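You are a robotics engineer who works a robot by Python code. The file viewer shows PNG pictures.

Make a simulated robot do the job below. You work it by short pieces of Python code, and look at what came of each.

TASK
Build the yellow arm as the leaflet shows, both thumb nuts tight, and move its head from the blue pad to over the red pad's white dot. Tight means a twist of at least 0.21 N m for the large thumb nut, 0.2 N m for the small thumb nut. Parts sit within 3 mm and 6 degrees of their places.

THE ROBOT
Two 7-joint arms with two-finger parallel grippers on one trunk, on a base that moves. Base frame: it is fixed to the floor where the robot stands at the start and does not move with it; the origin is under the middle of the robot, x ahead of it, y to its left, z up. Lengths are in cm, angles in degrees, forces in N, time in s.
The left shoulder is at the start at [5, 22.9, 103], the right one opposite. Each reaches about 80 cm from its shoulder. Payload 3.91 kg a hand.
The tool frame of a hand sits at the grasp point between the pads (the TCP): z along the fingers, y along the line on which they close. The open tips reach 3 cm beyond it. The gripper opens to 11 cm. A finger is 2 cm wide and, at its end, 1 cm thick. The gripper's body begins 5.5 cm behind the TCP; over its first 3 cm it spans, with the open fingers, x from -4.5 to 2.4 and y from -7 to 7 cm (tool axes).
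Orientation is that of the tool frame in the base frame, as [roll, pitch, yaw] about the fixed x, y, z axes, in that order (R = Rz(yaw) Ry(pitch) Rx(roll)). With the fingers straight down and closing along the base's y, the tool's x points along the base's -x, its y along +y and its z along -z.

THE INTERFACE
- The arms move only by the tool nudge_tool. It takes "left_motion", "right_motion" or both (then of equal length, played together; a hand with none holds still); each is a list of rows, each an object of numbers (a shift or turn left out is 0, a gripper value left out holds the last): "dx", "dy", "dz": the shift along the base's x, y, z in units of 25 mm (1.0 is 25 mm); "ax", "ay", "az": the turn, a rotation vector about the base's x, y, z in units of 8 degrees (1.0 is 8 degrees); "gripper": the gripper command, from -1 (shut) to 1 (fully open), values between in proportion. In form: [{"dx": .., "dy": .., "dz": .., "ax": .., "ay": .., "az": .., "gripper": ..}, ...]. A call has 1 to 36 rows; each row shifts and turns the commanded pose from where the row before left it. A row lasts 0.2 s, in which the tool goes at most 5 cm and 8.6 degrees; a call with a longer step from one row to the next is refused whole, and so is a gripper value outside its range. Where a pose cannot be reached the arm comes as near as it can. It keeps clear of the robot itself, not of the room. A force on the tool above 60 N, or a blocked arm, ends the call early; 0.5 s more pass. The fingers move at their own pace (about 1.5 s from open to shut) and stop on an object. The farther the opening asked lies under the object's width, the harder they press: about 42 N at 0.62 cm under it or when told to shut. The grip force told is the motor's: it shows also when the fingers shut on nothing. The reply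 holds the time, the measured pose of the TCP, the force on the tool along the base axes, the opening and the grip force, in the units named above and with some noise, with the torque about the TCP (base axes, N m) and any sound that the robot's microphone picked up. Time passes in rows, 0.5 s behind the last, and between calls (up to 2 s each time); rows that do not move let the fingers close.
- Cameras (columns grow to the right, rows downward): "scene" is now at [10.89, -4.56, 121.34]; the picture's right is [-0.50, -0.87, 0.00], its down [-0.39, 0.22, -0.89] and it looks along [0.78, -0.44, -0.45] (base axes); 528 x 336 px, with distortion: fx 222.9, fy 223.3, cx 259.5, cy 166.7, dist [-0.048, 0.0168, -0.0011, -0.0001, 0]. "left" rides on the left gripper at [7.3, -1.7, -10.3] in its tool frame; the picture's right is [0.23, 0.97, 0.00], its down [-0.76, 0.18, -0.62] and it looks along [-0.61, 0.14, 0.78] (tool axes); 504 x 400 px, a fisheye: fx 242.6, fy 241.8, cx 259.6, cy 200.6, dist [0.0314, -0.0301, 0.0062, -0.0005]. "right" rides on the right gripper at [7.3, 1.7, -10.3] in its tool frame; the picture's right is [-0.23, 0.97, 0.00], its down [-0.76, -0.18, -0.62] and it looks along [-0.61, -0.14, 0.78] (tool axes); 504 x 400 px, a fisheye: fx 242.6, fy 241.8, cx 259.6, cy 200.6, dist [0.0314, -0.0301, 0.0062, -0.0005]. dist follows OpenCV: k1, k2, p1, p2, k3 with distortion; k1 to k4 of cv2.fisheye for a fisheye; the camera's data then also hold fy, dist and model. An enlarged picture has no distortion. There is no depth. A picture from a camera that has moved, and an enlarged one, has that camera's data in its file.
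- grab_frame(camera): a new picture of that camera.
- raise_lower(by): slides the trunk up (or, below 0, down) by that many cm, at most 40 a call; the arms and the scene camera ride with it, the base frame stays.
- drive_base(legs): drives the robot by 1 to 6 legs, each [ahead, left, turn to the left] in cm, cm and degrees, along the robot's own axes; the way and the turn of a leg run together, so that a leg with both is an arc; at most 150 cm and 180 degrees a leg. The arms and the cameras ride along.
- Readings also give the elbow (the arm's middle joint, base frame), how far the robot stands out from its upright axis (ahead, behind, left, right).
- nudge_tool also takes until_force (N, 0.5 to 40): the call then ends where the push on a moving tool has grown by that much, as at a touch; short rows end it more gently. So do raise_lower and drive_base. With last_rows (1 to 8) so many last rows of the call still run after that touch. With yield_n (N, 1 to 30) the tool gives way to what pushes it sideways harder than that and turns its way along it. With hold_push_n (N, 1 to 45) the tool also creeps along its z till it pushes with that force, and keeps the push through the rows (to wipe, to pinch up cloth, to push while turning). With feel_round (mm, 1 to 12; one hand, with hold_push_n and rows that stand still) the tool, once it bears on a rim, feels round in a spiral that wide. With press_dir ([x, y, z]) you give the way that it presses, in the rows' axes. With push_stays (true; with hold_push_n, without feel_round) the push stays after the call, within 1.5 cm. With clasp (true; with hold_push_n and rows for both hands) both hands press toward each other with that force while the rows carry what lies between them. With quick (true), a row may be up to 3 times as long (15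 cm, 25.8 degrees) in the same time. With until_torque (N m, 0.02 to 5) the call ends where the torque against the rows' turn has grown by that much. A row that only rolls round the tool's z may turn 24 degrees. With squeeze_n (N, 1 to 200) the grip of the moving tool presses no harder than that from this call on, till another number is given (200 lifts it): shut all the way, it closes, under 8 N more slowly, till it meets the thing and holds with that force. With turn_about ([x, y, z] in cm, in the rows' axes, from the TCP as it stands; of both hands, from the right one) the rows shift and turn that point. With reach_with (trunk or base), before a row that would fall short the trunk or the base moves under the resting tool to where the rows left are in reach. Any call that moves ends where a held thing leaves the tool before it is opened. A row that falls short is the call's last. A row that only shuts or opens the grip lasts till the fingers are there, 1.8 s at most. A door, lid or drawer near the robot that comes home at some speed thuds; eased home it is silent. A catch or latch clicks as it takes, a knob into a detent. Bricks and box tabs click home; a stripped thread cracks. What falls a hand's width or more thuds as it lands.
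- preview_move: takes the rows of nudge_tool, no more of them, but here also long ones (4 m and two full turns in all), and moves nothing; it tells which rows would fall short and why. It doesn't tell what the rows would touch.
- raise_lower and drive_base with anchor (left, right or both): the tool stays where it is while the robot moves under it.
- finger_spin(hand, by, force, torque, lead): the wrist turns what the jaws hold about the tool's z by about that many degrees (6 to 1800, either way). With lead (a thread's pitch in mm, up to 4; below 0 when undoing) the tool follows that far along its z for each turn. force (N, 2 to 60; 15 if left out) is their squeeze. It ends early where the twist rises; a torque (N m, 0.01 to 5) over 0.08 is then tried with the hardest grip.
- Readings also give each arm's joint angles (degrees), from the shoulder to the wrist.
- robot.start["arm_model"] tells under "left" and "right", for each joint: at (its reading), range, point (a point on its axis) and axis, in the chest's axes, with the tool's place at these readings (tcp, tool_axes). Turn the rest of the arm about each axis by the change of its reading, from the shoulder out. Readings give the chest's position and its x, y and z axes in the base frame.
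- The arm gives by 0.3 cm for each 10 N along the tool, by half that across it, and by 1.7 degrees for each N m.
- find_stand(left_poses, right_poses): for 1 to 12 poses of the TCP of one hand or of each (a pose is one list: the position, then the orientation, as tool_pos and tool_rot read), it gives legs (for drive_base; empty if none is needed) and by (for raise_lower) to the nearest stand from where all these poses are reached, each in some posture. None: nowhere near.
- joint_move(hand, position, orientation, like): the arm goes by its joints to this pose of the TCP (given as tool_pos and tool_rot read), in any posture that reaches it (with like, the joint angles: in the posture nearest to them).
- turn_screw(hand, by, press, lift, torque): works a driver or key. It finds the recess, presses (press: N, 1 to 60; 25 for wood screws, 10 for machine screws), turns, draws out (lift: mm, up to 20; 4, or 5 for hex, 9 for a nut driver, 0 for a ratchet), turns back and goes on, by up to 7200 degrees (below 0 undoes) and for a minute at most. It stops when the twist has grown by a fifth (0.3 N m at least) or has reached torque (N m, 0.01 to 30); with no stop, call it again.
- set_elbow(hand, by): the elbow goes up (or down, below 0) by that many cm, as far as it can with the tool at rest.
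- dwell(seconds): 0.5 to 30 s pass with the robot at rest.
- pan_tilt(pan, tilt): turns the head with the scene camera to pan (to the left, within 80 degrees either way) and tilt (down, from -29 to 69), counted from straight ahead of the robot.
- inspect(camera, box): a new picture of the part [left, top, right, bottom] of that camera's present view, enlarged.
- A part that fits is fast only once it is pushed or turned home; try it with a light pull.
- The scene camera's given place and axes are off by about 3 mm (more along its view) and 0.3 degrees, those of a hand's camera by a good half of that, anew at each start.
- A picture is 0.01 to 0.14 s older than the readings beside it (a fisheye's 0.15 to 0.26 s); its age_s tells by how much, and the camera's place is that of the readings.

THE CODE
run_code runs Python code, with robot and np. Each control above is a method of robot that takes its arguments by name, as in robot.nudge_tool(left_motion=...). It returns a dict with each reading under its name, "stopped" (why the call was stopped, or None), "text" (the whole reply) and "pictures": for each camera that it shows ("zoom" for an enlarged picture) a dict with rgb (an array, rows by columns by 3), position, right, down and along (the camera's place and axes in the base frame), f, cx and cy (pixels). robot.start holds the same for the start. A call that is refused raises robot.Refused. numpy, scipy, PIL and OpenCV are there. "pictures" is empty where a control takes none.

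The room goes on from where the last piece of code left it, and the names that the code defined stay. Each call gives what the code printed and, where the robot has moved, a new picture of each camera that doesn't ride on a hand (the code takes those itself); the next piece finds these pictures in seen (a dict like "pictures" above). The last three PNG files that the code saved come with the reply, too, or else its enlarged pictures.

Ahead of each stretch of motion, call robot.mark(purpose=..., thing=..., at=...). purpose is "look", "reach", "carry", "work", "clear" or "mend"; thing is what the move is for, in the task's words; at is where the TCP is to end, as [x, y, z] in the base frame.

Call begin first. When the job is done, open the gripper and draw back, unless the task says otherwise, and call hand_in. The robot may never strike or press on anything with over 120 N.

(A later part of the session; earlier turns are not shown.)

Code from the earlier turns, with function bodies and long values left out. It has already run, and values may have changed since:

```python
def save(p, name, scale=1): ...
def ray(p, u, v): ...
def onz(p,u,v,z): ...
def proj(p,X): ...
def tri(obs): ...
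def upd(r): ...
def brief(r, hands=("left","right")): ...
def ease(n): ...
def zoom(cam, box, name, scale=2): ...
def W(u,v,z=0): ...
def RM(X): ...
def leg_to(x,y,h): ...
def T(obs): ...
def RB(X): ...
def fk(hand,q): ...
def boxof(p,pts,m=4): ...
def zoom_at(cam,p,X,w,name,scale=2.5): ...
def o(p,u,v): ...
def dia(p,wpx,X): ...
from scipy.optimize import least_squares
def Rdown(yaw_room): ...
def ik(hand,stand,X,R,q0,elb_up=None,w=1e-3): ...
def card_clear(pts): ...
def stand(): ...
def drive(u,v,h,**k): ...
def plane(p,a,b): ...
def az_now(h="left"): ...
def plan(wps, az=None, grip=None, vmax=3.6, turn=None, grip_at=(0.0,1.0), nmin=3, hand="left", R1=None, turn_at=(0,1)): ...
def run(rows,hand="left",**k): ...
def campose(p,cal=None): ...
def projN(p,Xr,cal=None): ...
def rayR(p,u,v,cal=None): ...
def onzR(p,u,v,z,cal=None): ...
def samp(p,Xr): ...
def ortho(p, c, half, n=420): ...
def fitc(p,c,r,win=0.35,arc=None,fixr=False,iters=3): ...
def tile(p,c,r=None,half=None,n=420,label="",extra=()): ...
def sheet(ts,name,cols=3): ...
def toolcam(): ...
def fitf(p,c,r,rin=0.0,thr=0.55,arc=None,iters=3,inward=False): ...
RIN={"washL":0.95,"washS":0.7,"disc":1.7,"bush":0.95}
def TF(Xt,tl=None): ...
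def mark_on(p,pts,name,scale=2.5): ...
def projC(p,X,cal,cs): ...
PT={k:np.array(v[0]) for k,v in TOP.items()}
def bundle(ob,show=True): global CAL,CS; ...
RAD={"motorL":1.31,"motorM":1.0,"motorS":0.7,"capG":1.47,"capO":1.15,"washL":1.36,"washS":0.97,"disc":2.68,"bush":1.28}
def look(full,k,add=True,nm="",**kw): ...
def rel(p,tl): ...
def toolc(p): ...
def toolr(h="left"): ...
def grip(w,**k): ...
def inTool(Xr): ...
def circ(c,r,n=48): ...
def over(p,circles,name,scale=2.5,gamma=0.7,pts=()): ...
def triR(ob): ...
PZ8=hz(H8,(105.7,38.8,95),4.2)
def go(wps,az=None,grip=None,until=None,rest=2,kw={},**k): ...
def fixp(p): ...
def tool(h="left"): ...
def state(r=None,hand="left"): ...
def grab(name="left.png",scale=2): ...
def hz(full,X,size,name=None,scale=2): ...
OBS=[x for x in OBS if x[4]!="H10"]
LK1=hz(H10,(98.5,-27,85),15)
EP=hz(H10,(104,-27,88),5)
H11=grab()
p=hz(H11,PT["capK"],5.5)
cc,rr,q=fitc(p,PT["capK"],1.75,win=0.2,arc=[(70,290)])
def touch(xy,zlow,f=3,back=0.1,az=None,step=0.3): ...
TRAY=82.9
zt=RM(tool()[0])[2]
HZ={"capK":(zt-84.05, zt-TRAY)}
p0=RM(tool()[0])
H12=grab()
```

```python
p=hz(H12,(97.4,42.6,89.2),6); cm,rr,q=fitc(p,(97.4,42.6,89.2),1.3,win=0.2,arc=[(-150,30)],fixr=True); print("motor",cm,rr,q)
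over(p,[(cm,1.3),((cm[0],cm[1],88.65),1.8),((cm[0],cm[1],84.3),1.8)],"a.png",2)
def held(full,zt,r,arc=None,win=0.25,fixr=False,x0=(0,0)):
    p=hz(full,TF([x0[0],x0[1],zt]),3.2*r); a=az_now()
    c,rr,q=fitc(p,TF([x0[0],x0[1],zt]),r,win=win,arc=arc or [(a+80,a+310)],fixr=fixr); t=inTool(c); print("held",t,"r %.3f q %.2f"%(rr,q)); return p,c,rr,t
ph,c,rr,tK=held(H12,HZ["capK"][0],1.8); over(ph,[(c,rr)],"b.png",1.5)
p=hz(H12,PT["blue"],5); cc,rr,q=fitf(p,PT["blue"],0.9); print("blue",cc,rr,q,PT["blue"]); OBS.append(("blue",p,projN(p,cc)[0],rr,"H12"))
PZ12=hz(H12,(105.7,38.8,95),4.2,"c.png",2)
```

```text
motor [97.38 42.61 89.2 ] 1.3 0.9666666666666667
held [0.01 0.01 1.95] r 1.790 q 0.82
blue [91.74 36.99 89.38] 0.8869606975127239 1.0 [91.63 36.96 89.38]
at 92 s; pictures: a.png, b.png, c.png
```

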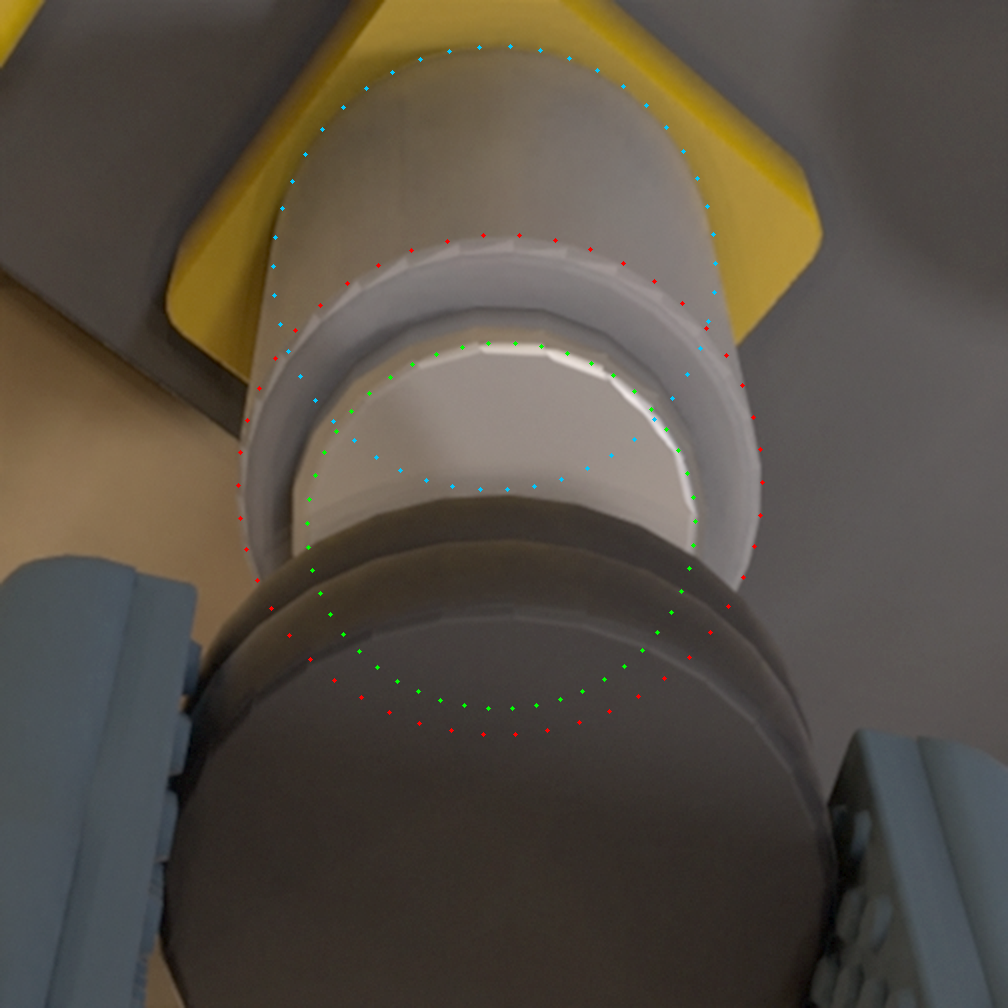

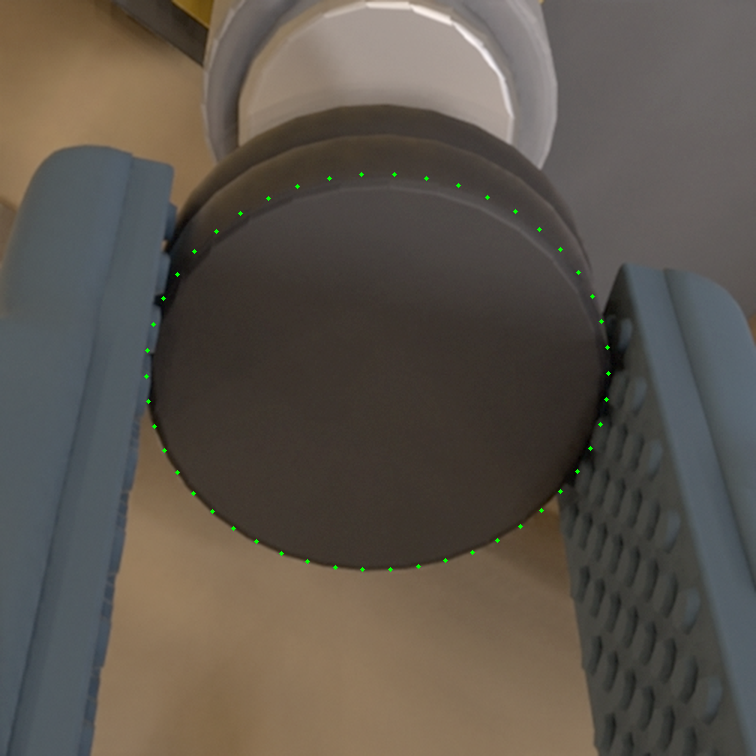

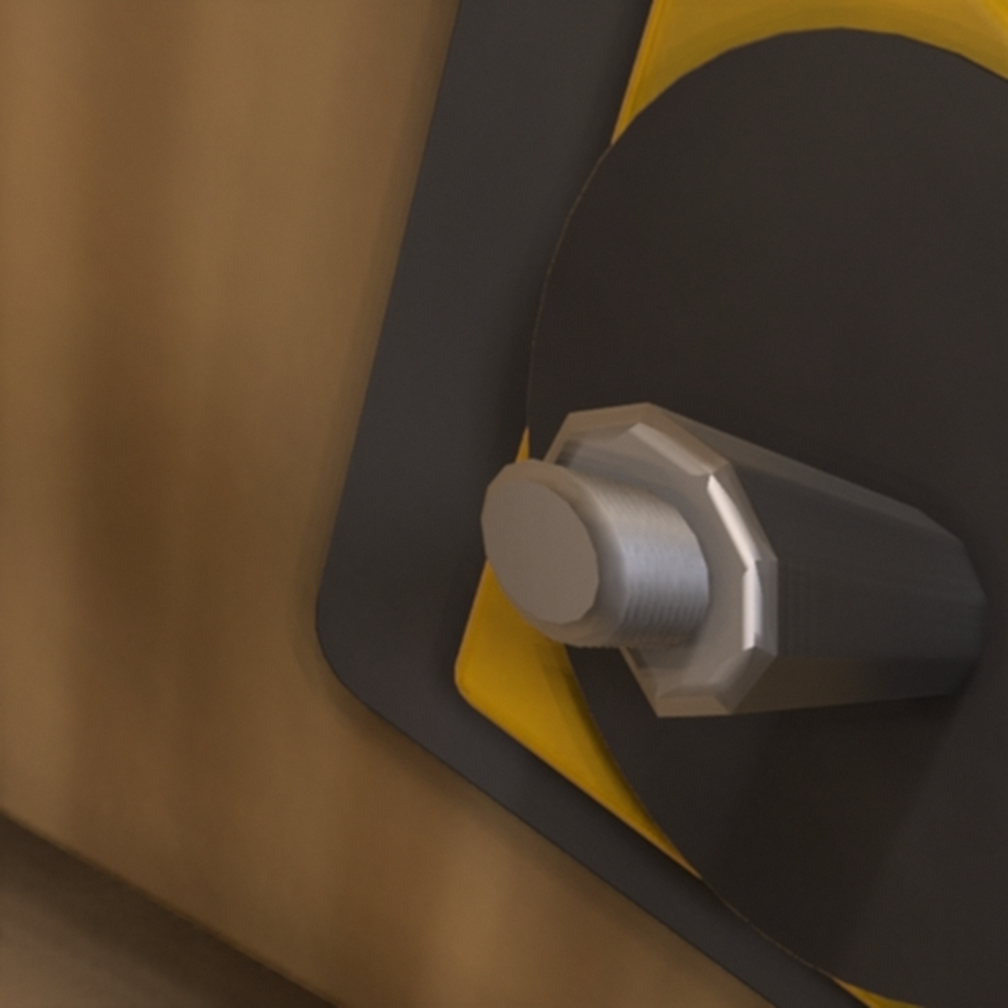

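```python
tg=np.array([97.40,42.63])
r=go([(*tg,94.5),(*tg,92.8)],az=290,vmax=1.2)
r=go([(*tg,92.4),(*tg,91.2)],az=290,vmax=0.2,until=14)
```

```text
t 93.3 tcp [97.29 42.72 92.81] az -70.5 tilt 0.1 w 3.46 g 41.4 F [0.58 0.49 0.7 ] M [ 0.   -0.01  0.01]
    j [93.5, 125.2, -127.9, 51.7, -68.0, 62.0, -86.2] elb [ 71.9  33.7 125.6] card 11.1 stand [ 33.7   0.7 -62.4 127.5]
  >> left joints allow a turn about the tool's z of: [80.0, -280.0]
  >> stops so far: 1
t 96.1 tcp [97.45 42.66 91.95] az -69.7 tilt 0.5 w 3.46 g 42.0 F [-4.36 -0.8   2.6 ] M [0.   0.09 0.01]
    j [97.1, 124.7, -129.4, 49.7, -70.0, 62.7, -85.8] elb [ 72.4  33.8 124.2] card 10.4 stand [ 33.7   0.7 -62.4 127.6]
  >> left joints allow a turn about the tool's z of: [80.0, -270.0]
  >> heard: snap
  >> stops so far: 1
  >> stopped in row 12 (left hand): the force on the tool changed by as much as was asked; the commanded pose now lies on the row's line, as far along as the tool got
at 96 s; pictures: scene
```

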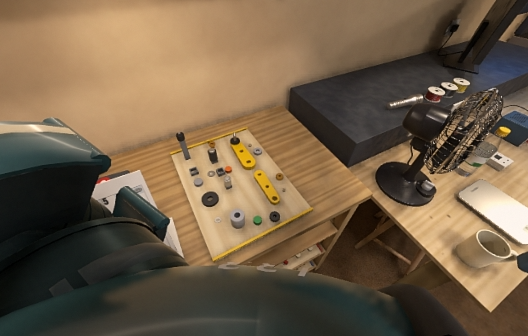

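```python
robot.mark(purpose="clear", thing="black cap", at=list(W(97.5,42.6,97)))
r=grip(5.6)
p0=RM(tool()[0])
r=go([(p0[0],p0[1],96),(98.5,38,100)],az=290)
H13=grab()
p=hz(H13,(97.4,42.6,88),7); over(p,[((97.4,42.63,89.95),1.8),((97.4,42.63,88.7),1.8)],"a.png",2)
PZ13=hz(H13,(105.7,38.8,95),4.2,"b.png",2)
```

```text
t 97.5 tcp [97.42 42.65 91.98] az -69.8 tilt 0.3 w 5.57 g 0.1 F [-1.01  0.22 -0.8 ] M [-0.    0.01 -0.04]
    j [96.6, 125.0, -129.1, 50.3, -70.1, 62.4, -85.5] elb [ 72.4  33.7 124.4] card 10.5 stand [ 33.7   0.7 -62.4 127.6]
  >> left joints allow a turn about the tool's z of: [80.0, -270.0]
  >> stops so far: 1
t 98.8 tcp [98.43 38.34 99.87] az -69.8 tilt 0.2 w 5.57 g 0.1 F [ 1.53  0.47 -0.1 ] M [ 0.03  0.01 -0.02]
    j [77.9, 128.3, -110.9, 67.0, -69.5, 65.6, -74.5] elb [ 70.7  34.4 130.5] card 16.9 stand [ 33.7   0.7 -62.3 127.6]
  >> left joints allow a turn about the tool's z of: [100.0, -300.0]
  >> stops so far: 1
at 99 s; pictures: scene, left.png, a.png, b.png
```

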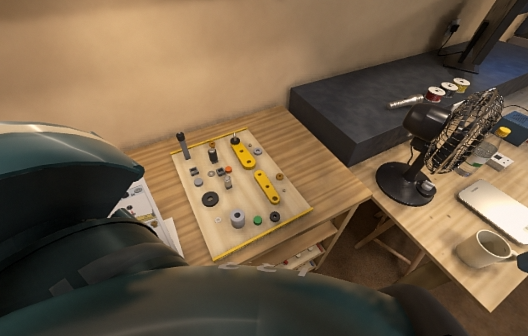

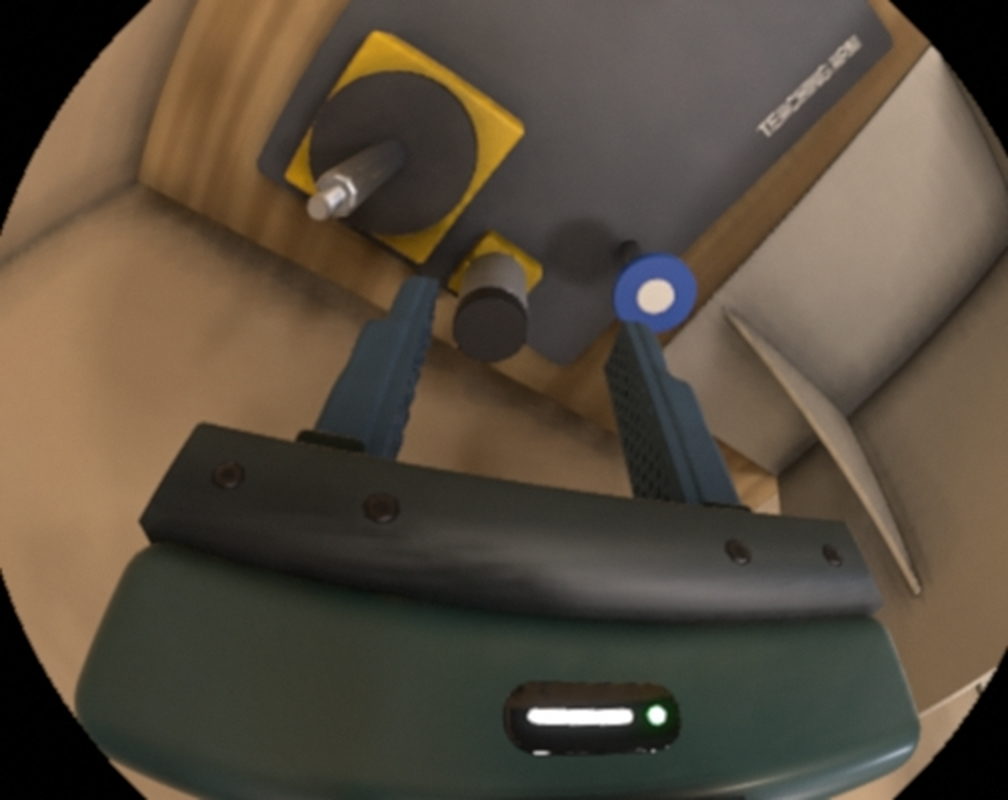

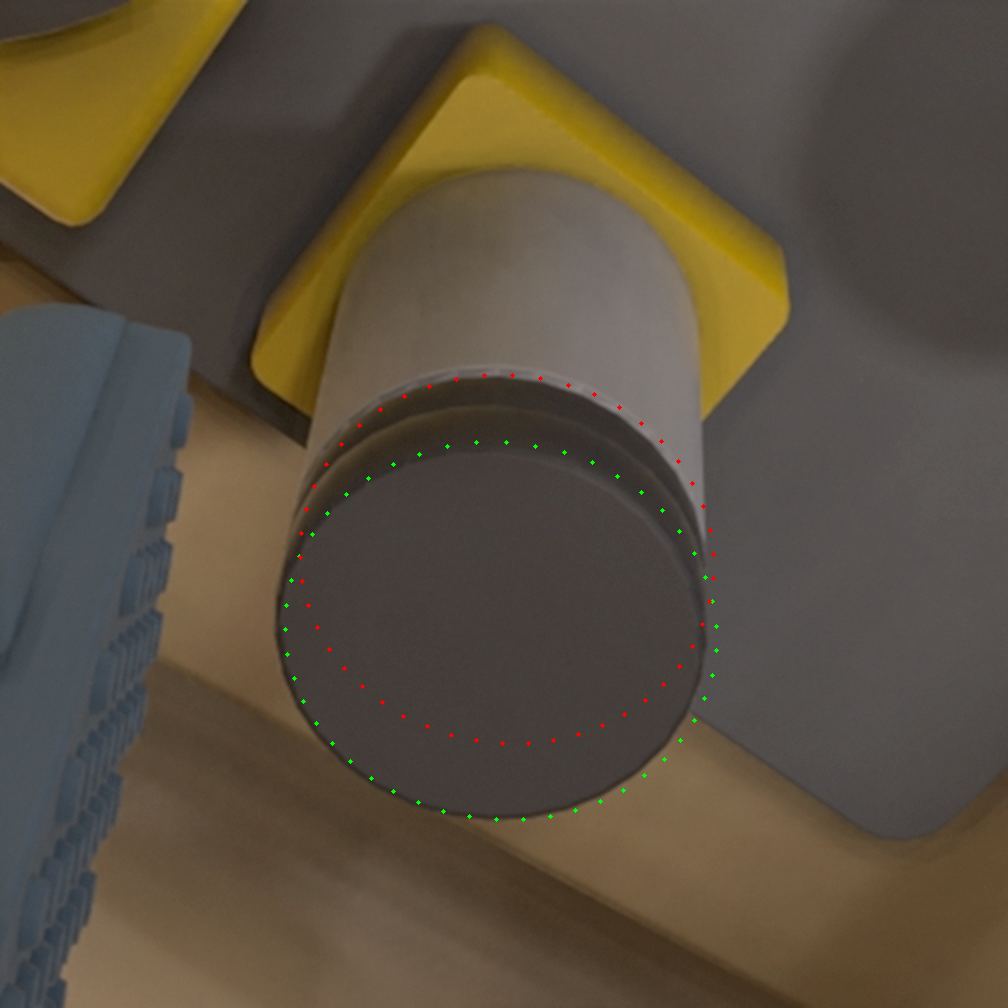

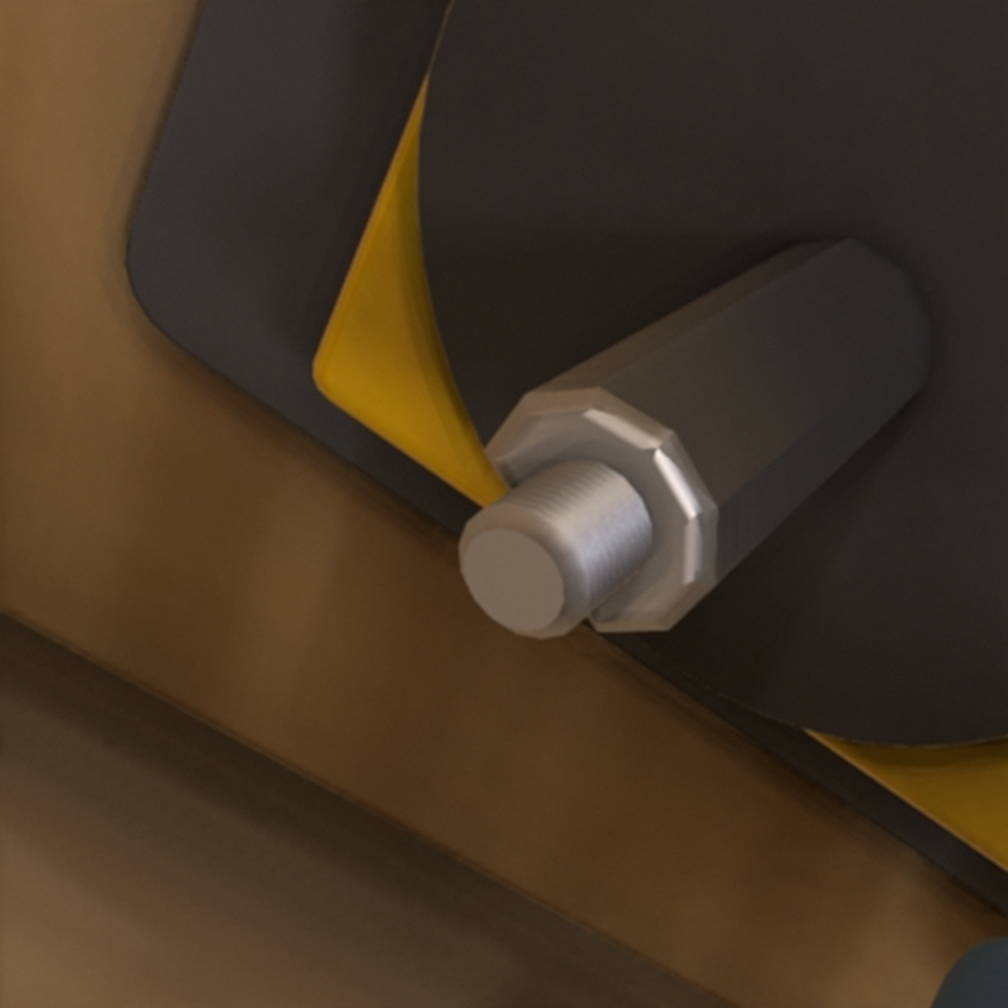

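```python
def h2(p,u,v,sc=2): return (p,(u+0.5)/sc-0.5,(v+0.5)/sc-0.5)
X,e=triR([h2(PZ13,514,579),h2(PZ12,540,551)]); print("tip",X,e)
ob=[]
for p in (PZ13,PZ12,PZ8):
    cc,rr,q=fitf(p,X,0.3,thr=0.3); print(cc,rr,q); ob.append((p,*projN(p,cc)[0]))
X,e=triR(ob); print("tip",X,e); PT["post"]=X
v13=[(526,394),(601,389),(672,430),(717,505),(717,579),(669,629),(597,631)]
v12=[(570,415),(648,403),(728,462),(776,560),(776,654),(724,712),(658,716)]
VV=[]
for a,b in zip(v13,v12):
    Y,e=triR([h2(PZ13,*a),h2(PZ12,*b)]); VV.append(Y); d=Y-X; print(Y,e,"r %.2f az %.1f"%(np.hypot(d[0],d[1]),np.degrees(np.arctan2(d[1],d[0]))))
zs=np.mean([y[2] for y in VV])
for pp,vs in ((PZ13,v13+[(487,451)]),(PZ12,v12)):
    Y=np.array([onzR(*h2(pp,*a),zs) for a in vs]); sol=least_squares(lambda x:np.hypot(Y[:,0]-x[0],Y[:,1]-x[1])-x[2],[X[0],X[1],0.8]); d=Y[:,:2]-sol.x[:2]
    print(sol.x,np.degrees(np.arctan2(d[:,1],d[:,0])).round(1))
p=hz(H13,(X[0],X[1],87.3),11); cc,rr,q=fitc(p,(X[0],X[1],87.3),3.8,win=0.4,arc=[(-20,20),(80,140)]); print("disc",cc,rr,q)
over(p,[((X[0],X[1],87.3),3.8)],"a.png",2)
```

```text
tip [105.74  38.49  96.14] [0.07, 0.05]
[105.8   38.55  96.14] 0.3104925246328502 0.9777777777777777
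[105.7   38.46  96.14] 0.3157897639734231 0.9333333333333333
[105.79  38.43  96.14] 0.32000643258784983 0.9222222222222223
tip [105.71  38.43  96.24] [0.09, 0.05, 0.03]
[106.44  38.05  94.38] [0.07, 0.05] r 0.82 az -27.9
[106.    37.71  94.48] [0.06, 0.05] r 0.78 az -68.8
[105.51  37.7   94.43] [0.07, 0.05] r 0.76 az -105.9
[105.08  38.    94.42] [0.07, 0.05] r 0.77 az -145.5
[104.91  38.48  94.4 ] [0.06, 0.04] r 0.80 az 176.6
[105.09  38.98  94.47] [0.04, 0.03] r 0.83 az 138.7
[105.51  39.29  94.41] [0.07, 0.05] r 0.88 az 103.5
[105.79  38.54   0.82] [ -33.4  -70.2 -105.2 -142.2 -177.9  143.1  105.5    2.9]
[105.69  38.46   0.82] [ -33.   -70.1 -106.6 -143.4 -179.5  140.6  106.5]
disc [105.72  38.38  87.3 ] 4.091029556885744 0.6764705882352942
at 99 s; pictures: a.png
```

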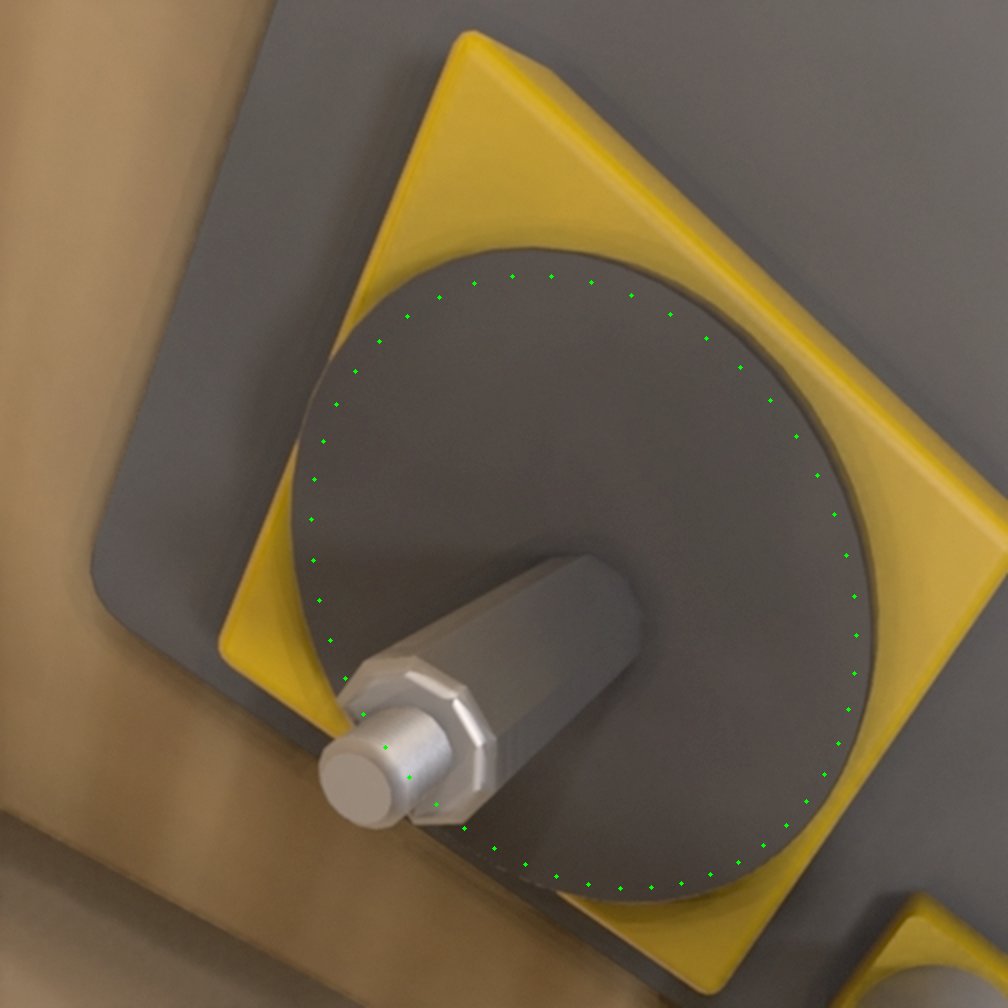

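```python
PT["post"]=np.array([105.73,38.47,96.2])
def poly(p,vs,z,sc=2):
    Y=np.array([onzR(*h2(p,*a,sc),z) for a in vs]); m=Y.mean(0); sol=least_squares(lambda x:np.hypot(Y[:,0]-x[0],Y[:,1]-x[1])-x[2],[m[0],m[1],0.8]); d=Y[:,:2]-sol.x[:2]
    print(sol.x,np.degrees(np.arctan2(d[:,1],d[:,0])).round(1),np.hypot(d[:,0],d[:,1])); return sol.x
poly(LK1,[(486,851),(503,820),(487,790),(452,781),(419,786),(400,813),(409,843)],84.8)
print("mid",onzR(*h2(LK1,527,528),84.8),"pin",onzR(*h2(EP,541,598),89.5))
poly(EP,[(471,550),(516,466),(554,466),(585,491),(596,531),(580,568)],88.2)
robot.mark(purpose="reach", thing="column sleeve", at=list(W(72.9,-14.45,88.4)))
PT["sleeve"]=np.array([72.9,-14.45,87.25]); RAD["sleeve"]=2.0; RIN["sleeve"]=1.4
r=go([(98,20,101),(95,-3,101),(80,-13,98),(72.9,-14.45,93)],az=290,grip=5.8)
H14=grab()
p,cc,rr,q=look(H14,"sleeve",nm="H14"); over(p,[(cc,rr),((cc[0],cc[1],TRAY),rr)],"a.png",2)
```

```text
[ 92.2  -27.39   0.93] [-127.1  -77.   -30.    10.7   47.2   91.2  136.8] [0.94 0.92 0.94 0.9  0.96 0.92 0.92]
mid [ 98.37 -27.35  84.8 ] pin [104.11 -27.27  89.5 ]
[104.17 -27.25   0.59] [ 124.8   28.1   -4.5  -41.2  -81.5 -118.6] [0.58 0.6  0.6  0.57 0.58 0.61]
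t 104.5 tcp [ 73.13 -14.79  92.88] az -70.2 tilt 0.2 w 5.77 g 0.1 F [-0.45 -0.24  0.7 ] M [ 0.02 -0.03  0.01]
    j [59.1, 69.9, -88.9, 125.6, -115.9, 73.9, 51.6] elb [ 86.4  10.4 121.1] card 9.5 stand [ 33.7   0.7 -62.4 127.4]
  >> left joints allow a turn about the tool's z of: [230.0, -120.0]
  >> stops so far: 1
sleeve [ 73.34 -14.81  87.25] r 1.784 q 0.24 off [ 0.44 -0.36  0.  ]
at 105 s; pictures: scene, left.png, a.png
```

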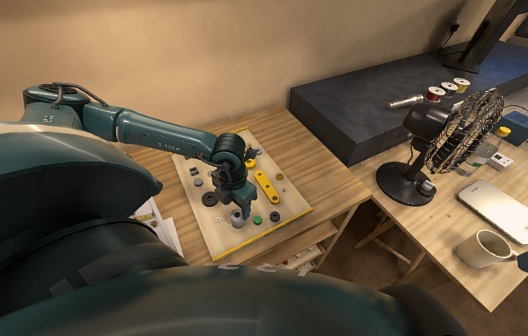

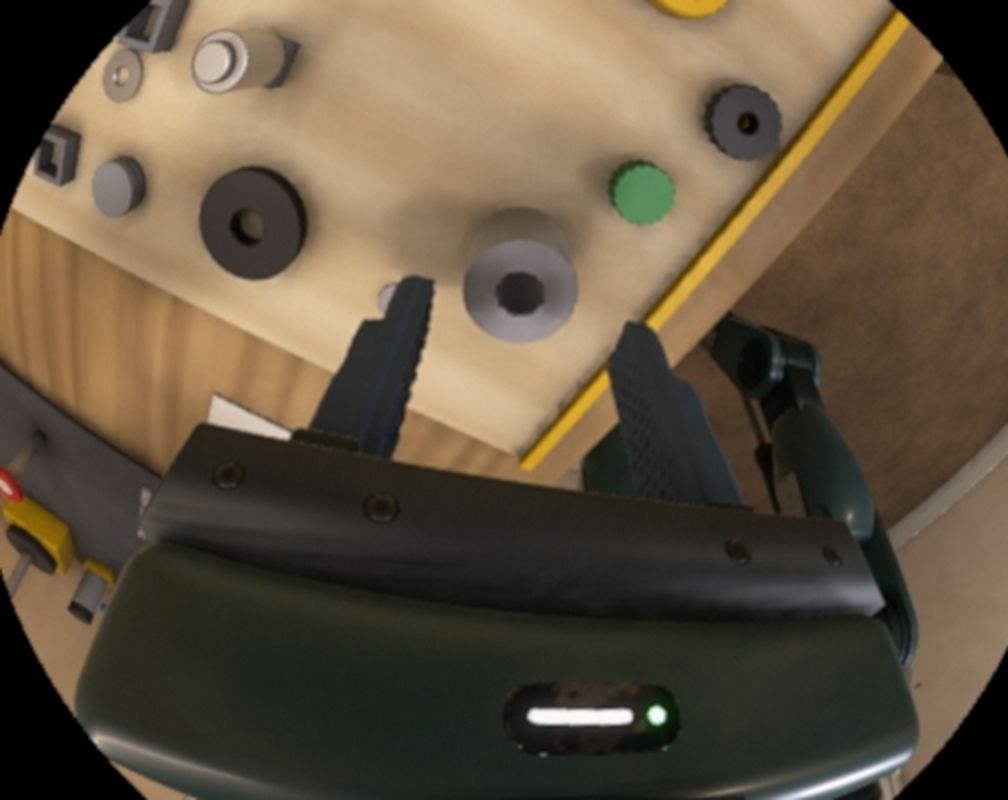

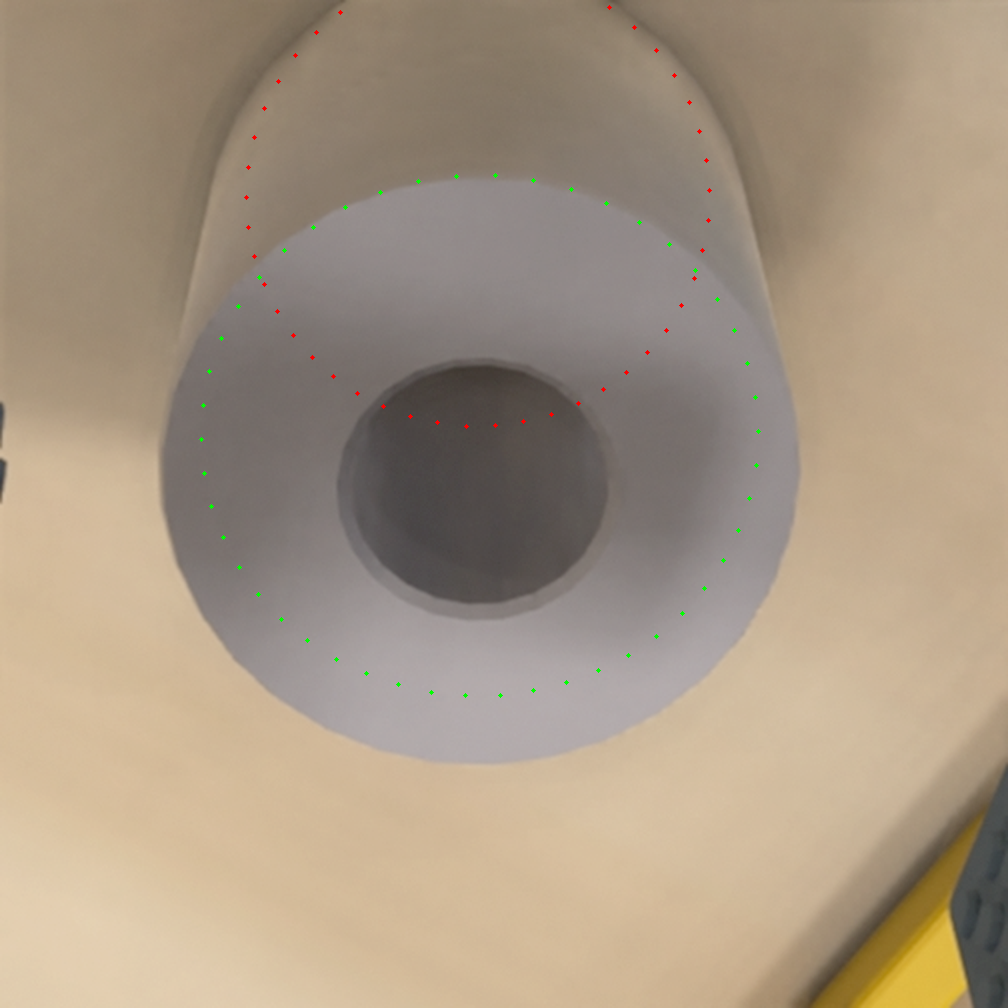

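```python
cc,rr,q=fitc(p,onzR(*h2(p,481,487),87.25),2.04,win=0.12); print(cc,rr,q); PT["sleeve"]=cc
r=upd(robot.set_elbow(hand="left",by=8)); state(r)
r=go([(cc[0],cc[1],91.5),(cc[0],cc[1],88.4)],az=290,vmax=1.5,until=8)
```

```text
[ 73.18 -14.58  87.25] 2.0506617920928574 0.9444444444444444
t 106.2 tcp [ 73.08 -14.8   92.91] az -70.2 tilt 0.3 w 5.77 g 0.0 F [-0.11  0.7  -0.1 ] M [-0.02 -0.01 -0.02]
    j [98.2, 62.7, -135.3, 125.0, -111.1, 57.2, 59.4] elb [ 87.3   5.7 128.9] card 14.2 stand [ 33.7   0.7 -62.3 127.9]
  >> stops so far: 1
t 108.5 tcp [ 73.26 -14.67  88.28] az -69.7 tilt 0.1 w 5.77 g 0.3 F [-0.01  0.73  0.8 ] M [-0.02  0.02 -0.03]
    j [87.4, 62.0, -129.4, 120.7, -115.7, 56.0, 60.1] elb [ 87.3   5.  124.7] card 11.0 stand [ 33.7   0.7 -62.4 126.9]
  >> left joints allow a turn about the tool's z of: [230.0, -120.0]
  >> stops so far: 1
at 109 s; pictures: scene
```

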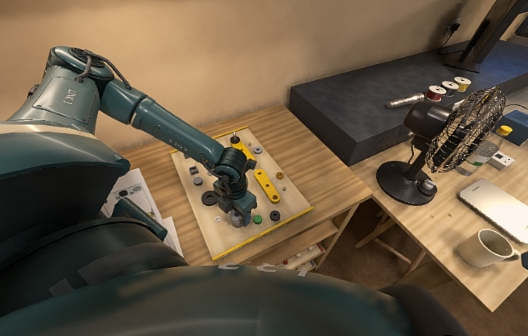

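```python
r=grip(0)
zt=RM(tool()[0])[2]; HZ["sleeve"]=(zt-87.25, zt-TRAY)
robot.mark(purpose="carry", thing="column sleeve", at=list(W(105.73,38.47,92.7)))
p0=RM(tool()[0])
r=go([(p0[0],p0[1],92),(82,-15,101),(94,-10,104)],az=290,rest=0)
r=drive(34.0,10,-62)
r=go([(102,22,104),(105.73,38.47,103.3)],az=290)
H15=grab()
ph,c,rr,tS=held(H15,HZ["sleeve"][0],2.05,arc=[(-100,-20),(70,150)]); over(ph,[(c,rr),(TF([tS[0],tS[1],HZ["sleeve"][1]]),rr),((105.73,38.47,87.3),0.82),((105.73,38.47,87.3),4.05)],"a.png",2)
```

```text
t 109.6 tcp [ 73.25 -14.68  88.29] az -69.7 tilt 0.0 w 4.06 g 41.5 F [-0.09  0.29 -0.2 ] M [-0.01  0.01  0.  ]
    j [87.4, 62.0, -129.4, 120.7, -115.7, 56.0, 60.1] elb [ 87.3   5.  124.7] card 11.0 stand [ 33.7   0.7 -62.4 126.9]
  >> left joints allow a turn about the tool's z of: [230.0, -120.0]
  >> stops so far: 1
t 112.6 tcp [ 93.91  -9.9  104.12] az -70.2 tilt 0.4 w 4.06 g 41.9 F [ 0.59 -0.24 -0.5 ] M [-0.03  0.03  0.01]
    j [104.2, 87.5, -113.1, 101.9, -91.3, 81.5, 6.7] elb [ 85.5  18.3 127.7] card 19.5 stand [ 33.7   0.7 -62.4 127.8]
  >> left joints allow a turn about the tool's z of: [180.0, -160.0]
  >> stops so far: 1
leg [-8.1  4.6  0.4] stand [ 33.96  10.1  -62.1  127.8 ] None
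t 117.5 tcp [105.57  38.36 103.32] az -69.9 tilt 0.2 w 4.06 g 41.6 F [ 0.03 -0.1   0.  ] M [-0.02  0.03  0.02]
    j [105.3, 119.1, -103.5, 64.8, -96.8, 86.6, -60.9] elb [ 75.5  41.2 124.1] card 15.6 stand [ 34.   10.1 -62.1 128.1]
  >> left joints allow a turn about the tool's z of: [110.0, -230.0]
  >> stops so far: 1
held [-0.1  -0.04  1.04] r 2.035 q 0.89
at 118 s; pictures: scene, left.png, a.png
```

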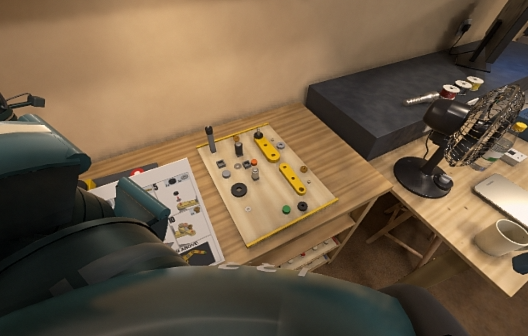

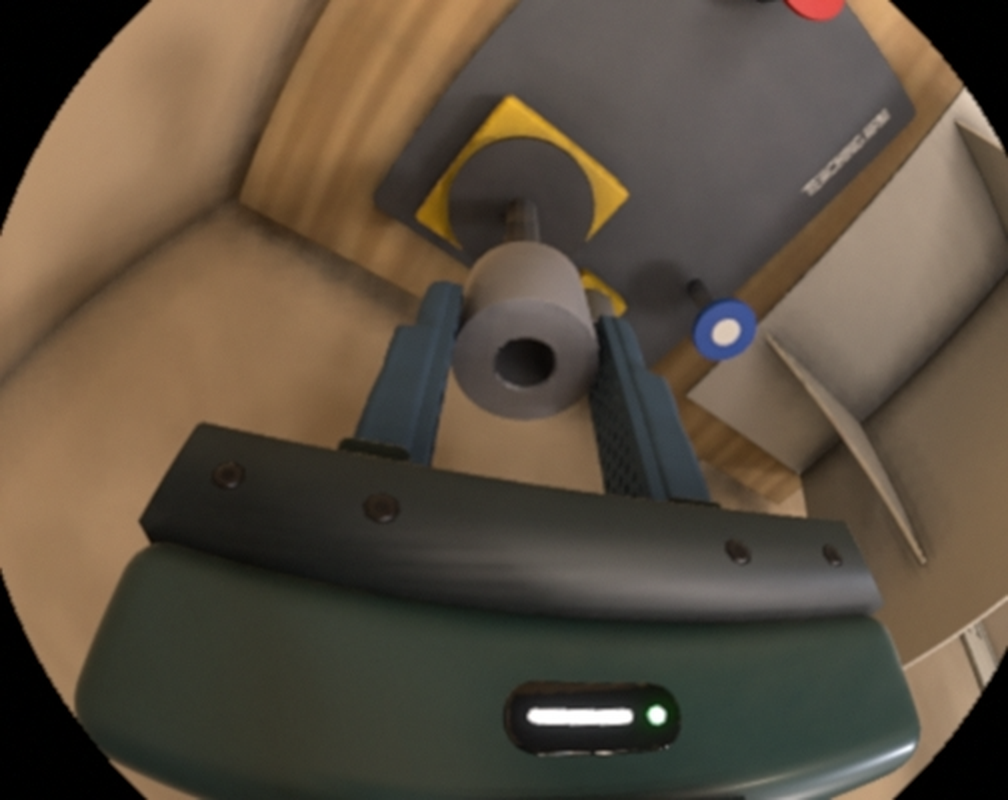

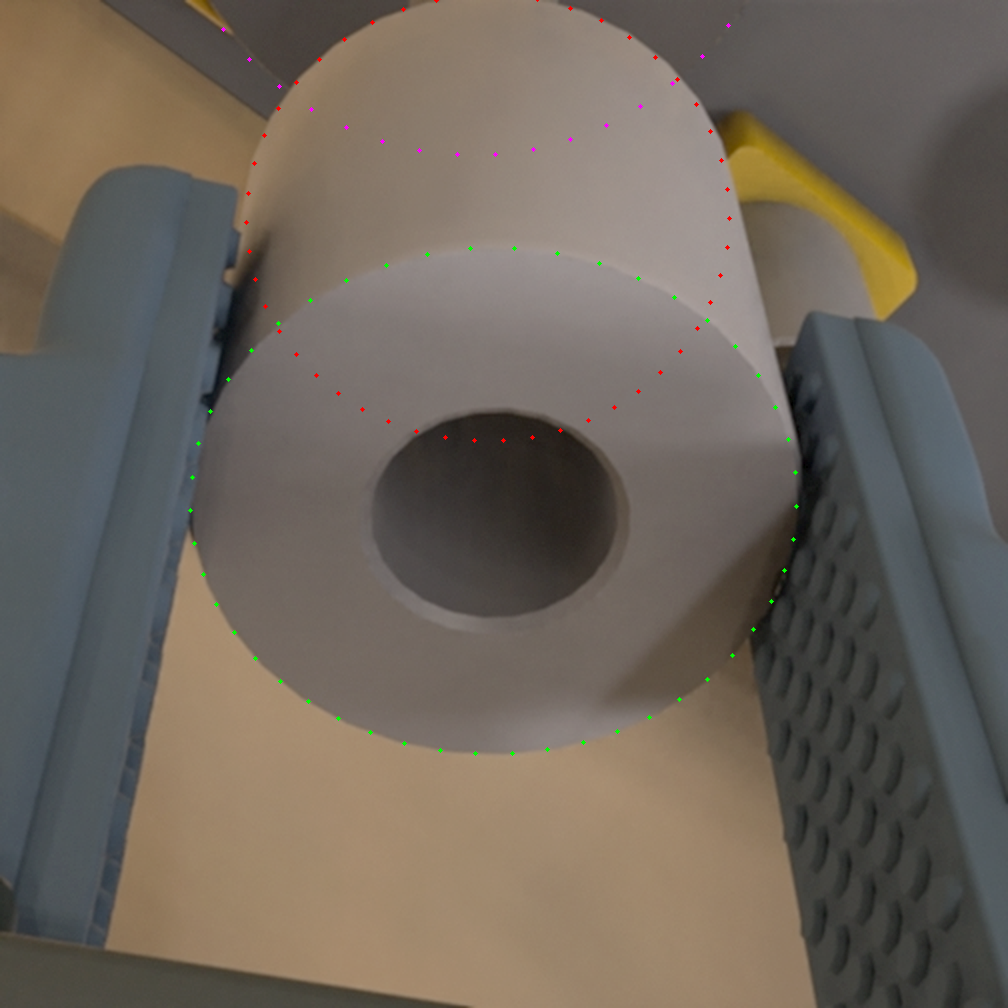

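```python
p=hz(H15,PT["blue"],5); cc,rr,q=fitf(p,PT["blue"],0.9); print("blue",cc,rr,q)
p=hz(H15,(105.73,38.47,87.3),10); cd,rr,q=fitc(p,(105.73,38.47,87.3),4.05,win=0.3,arc=[(-10,50),(170,200),(-100,-40)]); print("disc",cd,rr,q)
over(p,[((105.73,38.47,87.3),4.05),((105.73,38.47,87.3),0.82)],"a.png",2)
def tcp_for(target,t,az):
    R=Rdown(az); return np.array(target[:2])-RM(R@np.array([t[0],t[1],0]))[:2]
```

```text
blue [91.91 36.96 89.38] 0.898045771203754 1.0
disc [105.71  38.37  87.3 ] 4.048115805204485 0.74
at 118 s; pictures: a.png
```

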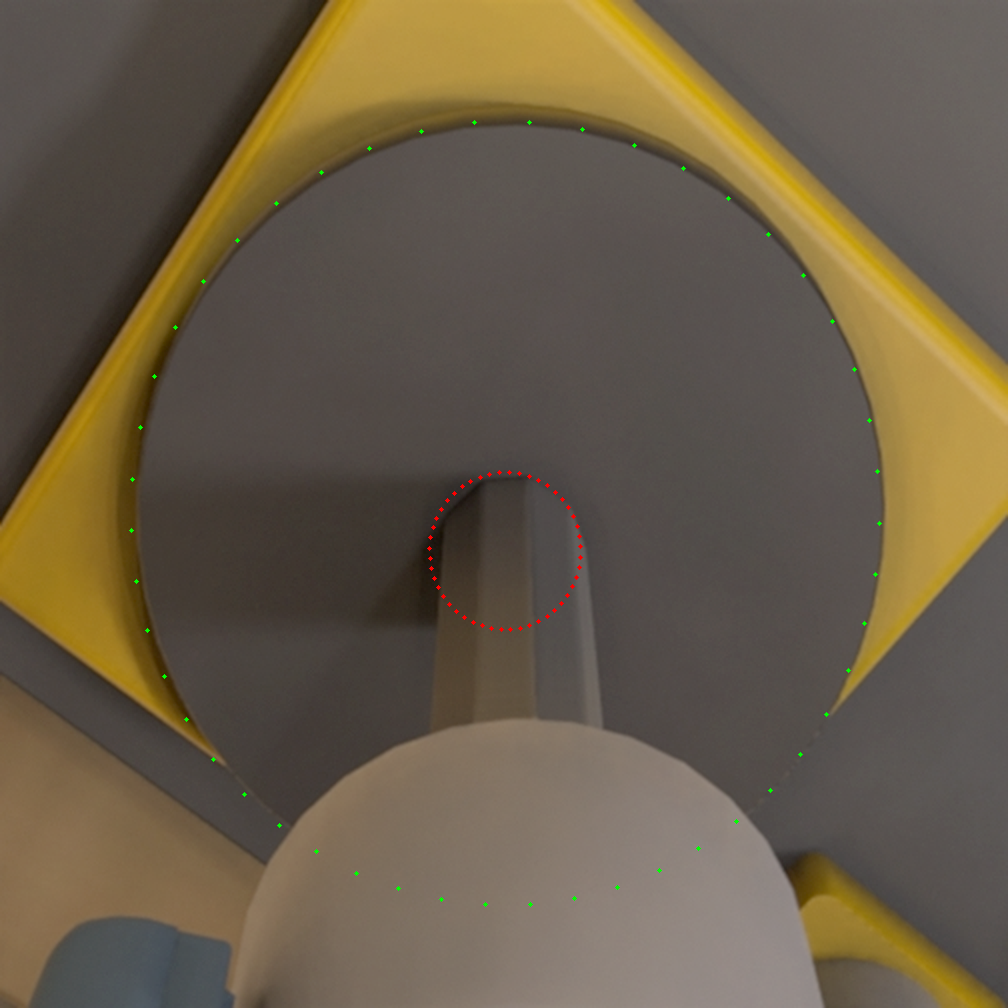

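```python
tg=tcp_for((105.69,38.44),(-0.08,-0.02),290); print(tg)
r=go([(*tg,102.2),(*tg,98.5)],az=290,vmax=0.45,until=6)
```

```text
[105.7   38.36]
t 120.0 tcp [105.79  38.38 100.56] az -69.8 tilt 0.2 w 4.06 g 42.2 F [-0.66 -0.93  0.1 ] M [0. 0. 0.]
    j [106.9, 117.9, -109.8, 62.0, -94.8, 81.9, -61.9] elb [ 76.1  40.4 123.7] card 14.8 stand [ 34.   10.1 -62.1 128. ]
  >> left joints allow a turn about the tool's z of: [110.0, -230.0]
  >> stops so far: 1
  >> stopped in row 10 (left hand): the force on the tool changed by as much as was asked; the commanded pose now lies on the row's line, as far along as the tool got
at 120 s; pictures: scene
```

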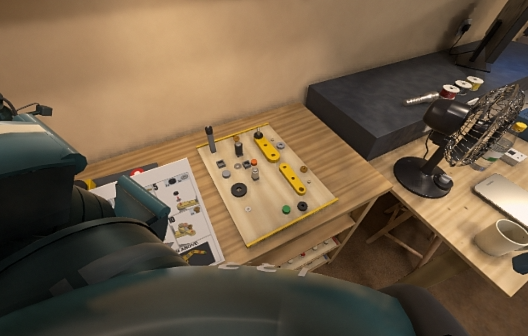

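```python
H=grab(None); p=hz(H,(105.73,38.47,92),8); over(p,[((105.69,38.44,87.3),4.05),((105.69,38.44,87.3),0.82),(TF([-0.1,-0.04,HZ["sleeve"][1]]),2.04)],"a.png",2)
def feel(n=8,mm=3,rows=3,**k):
    r=upd(robot.nudge_tool(left_motion=[{"dx":0.0}]*rows,hold_push_n=n,feel_round=mm,**k)); state(r); return r
r=feel(8,3)
H16=grab()
```

```text
t 128.4 tcp [105.72  38.14  93.12] az -70.5 tilt 0.0 w 4.06 g 41.7 F [-0.38 -0.12  0.3 ] M [-0.   -0.02 -0.02]
    j [114.4, 115.2, -129.0, 55.7, -89.2, 70.4, -64.4] elb [ 77.3  38.9 122.8] card 12.0 stand [ 34.   10.1 -62.1 128. ]
  >> left joints allow a turn about the tool's z of: [100.0, -230.0]
  >> the left tool went since the first touch: [-0.18, -0.26, -7.35]
  >> stops so far: 1
  >> stopped in row 3 (left hand): it sank and bears again, or is held from two sides; the commanded pose is now the measured one
at 128 s; pictures: scene, a.png, left.png
```

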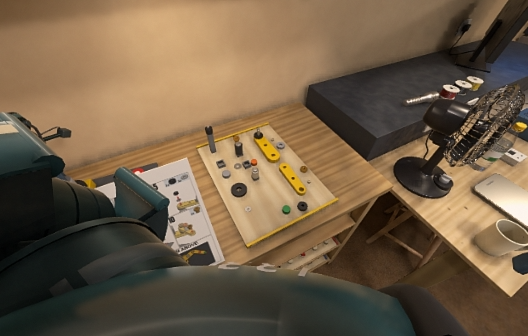

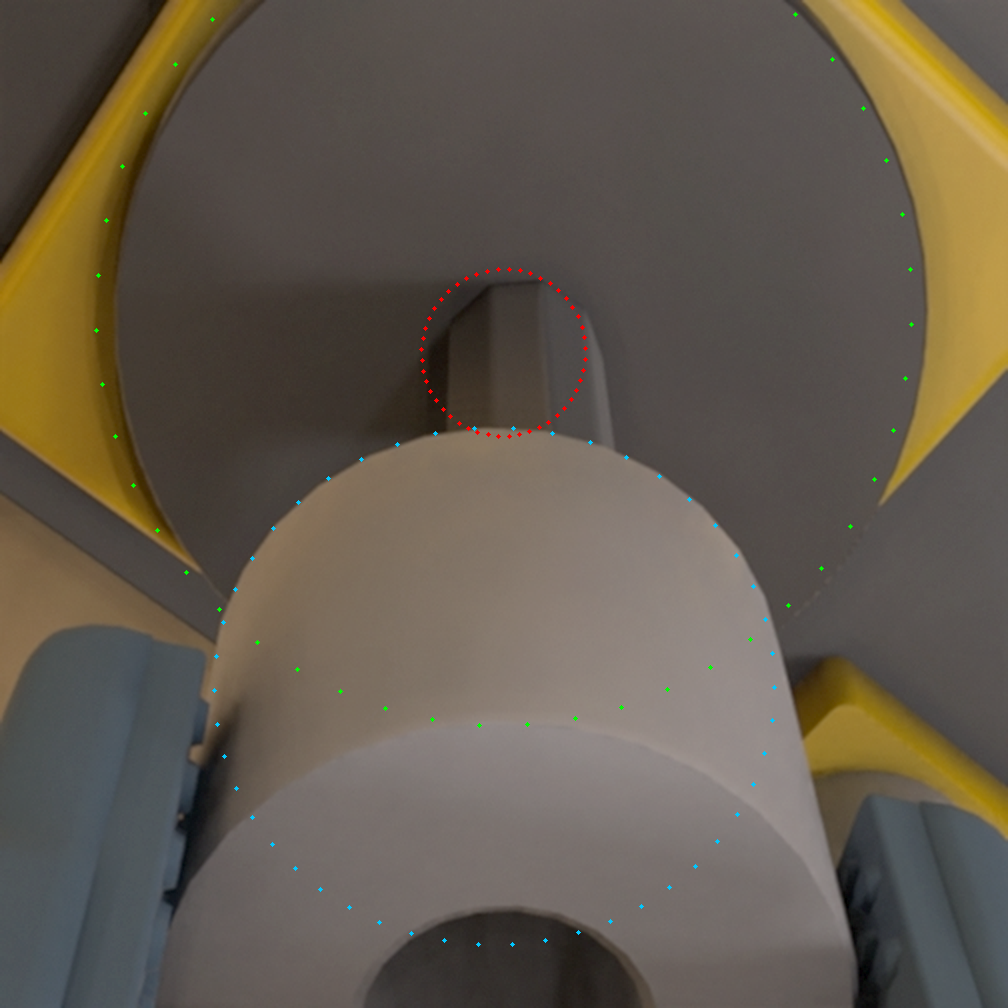

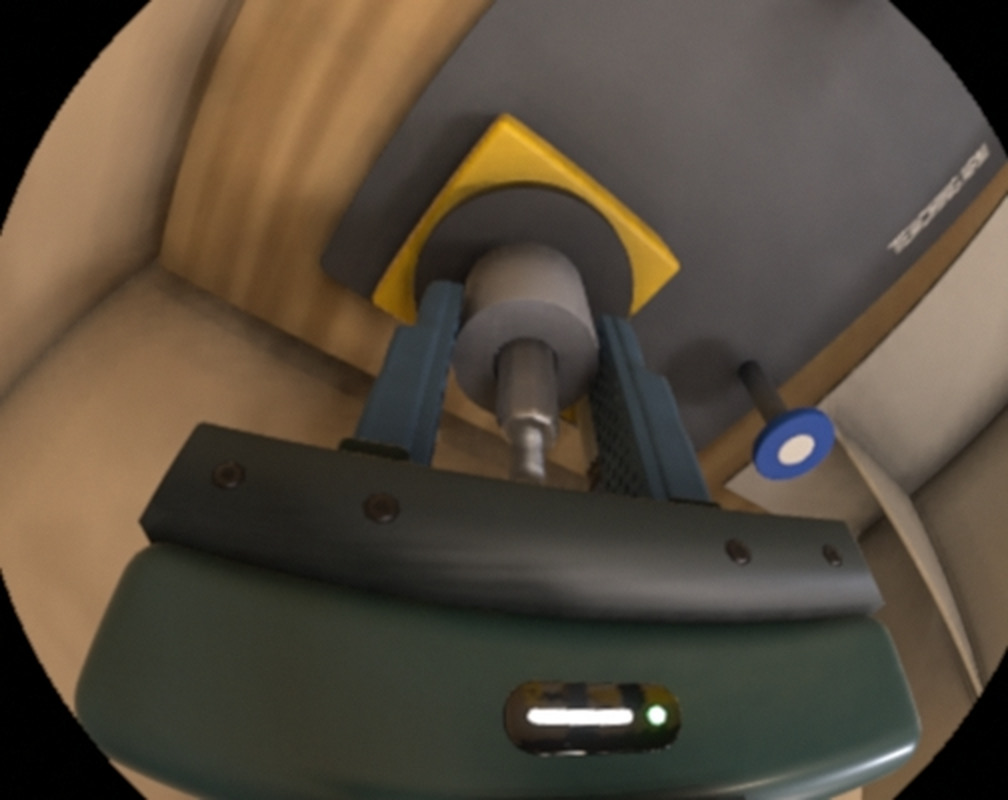

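```python
t0=TF([-0.1,-0.04,0]); print(t0)
p=hz(H16,(t0[0],t0[1],92),9)
over(p,[((t0[0],t0[1],87.73),4.05),((t0[0],t0[1],87.73),2.04),((t0[0],t0[1],92.08),2.04),((t0[0],t0[1],95.0),0.8),((t0[0],t0[1],96.6),0.31)],"a.png",2.5)
p=hz(H16,PT["blue"],5); cc,rr,q=fitf(p,PT["blue"],0.9); print("blue",cc,rr,q); OBS.append(("blue",p,projN(p,cc)[0],rr,"H16"))
print(triR([(x[1],*x[2]) for x in OBS if x[0]=="blue"]))
```

```text
[105.72  38.25  93.12]
blue [92.02 36.92 89.38] 0.8891206105247205 1.0
(array([91.5 , 37.  , 89.07]), [0.1, 0.05, 0.09])
at 128 s; pictures: a.png
```

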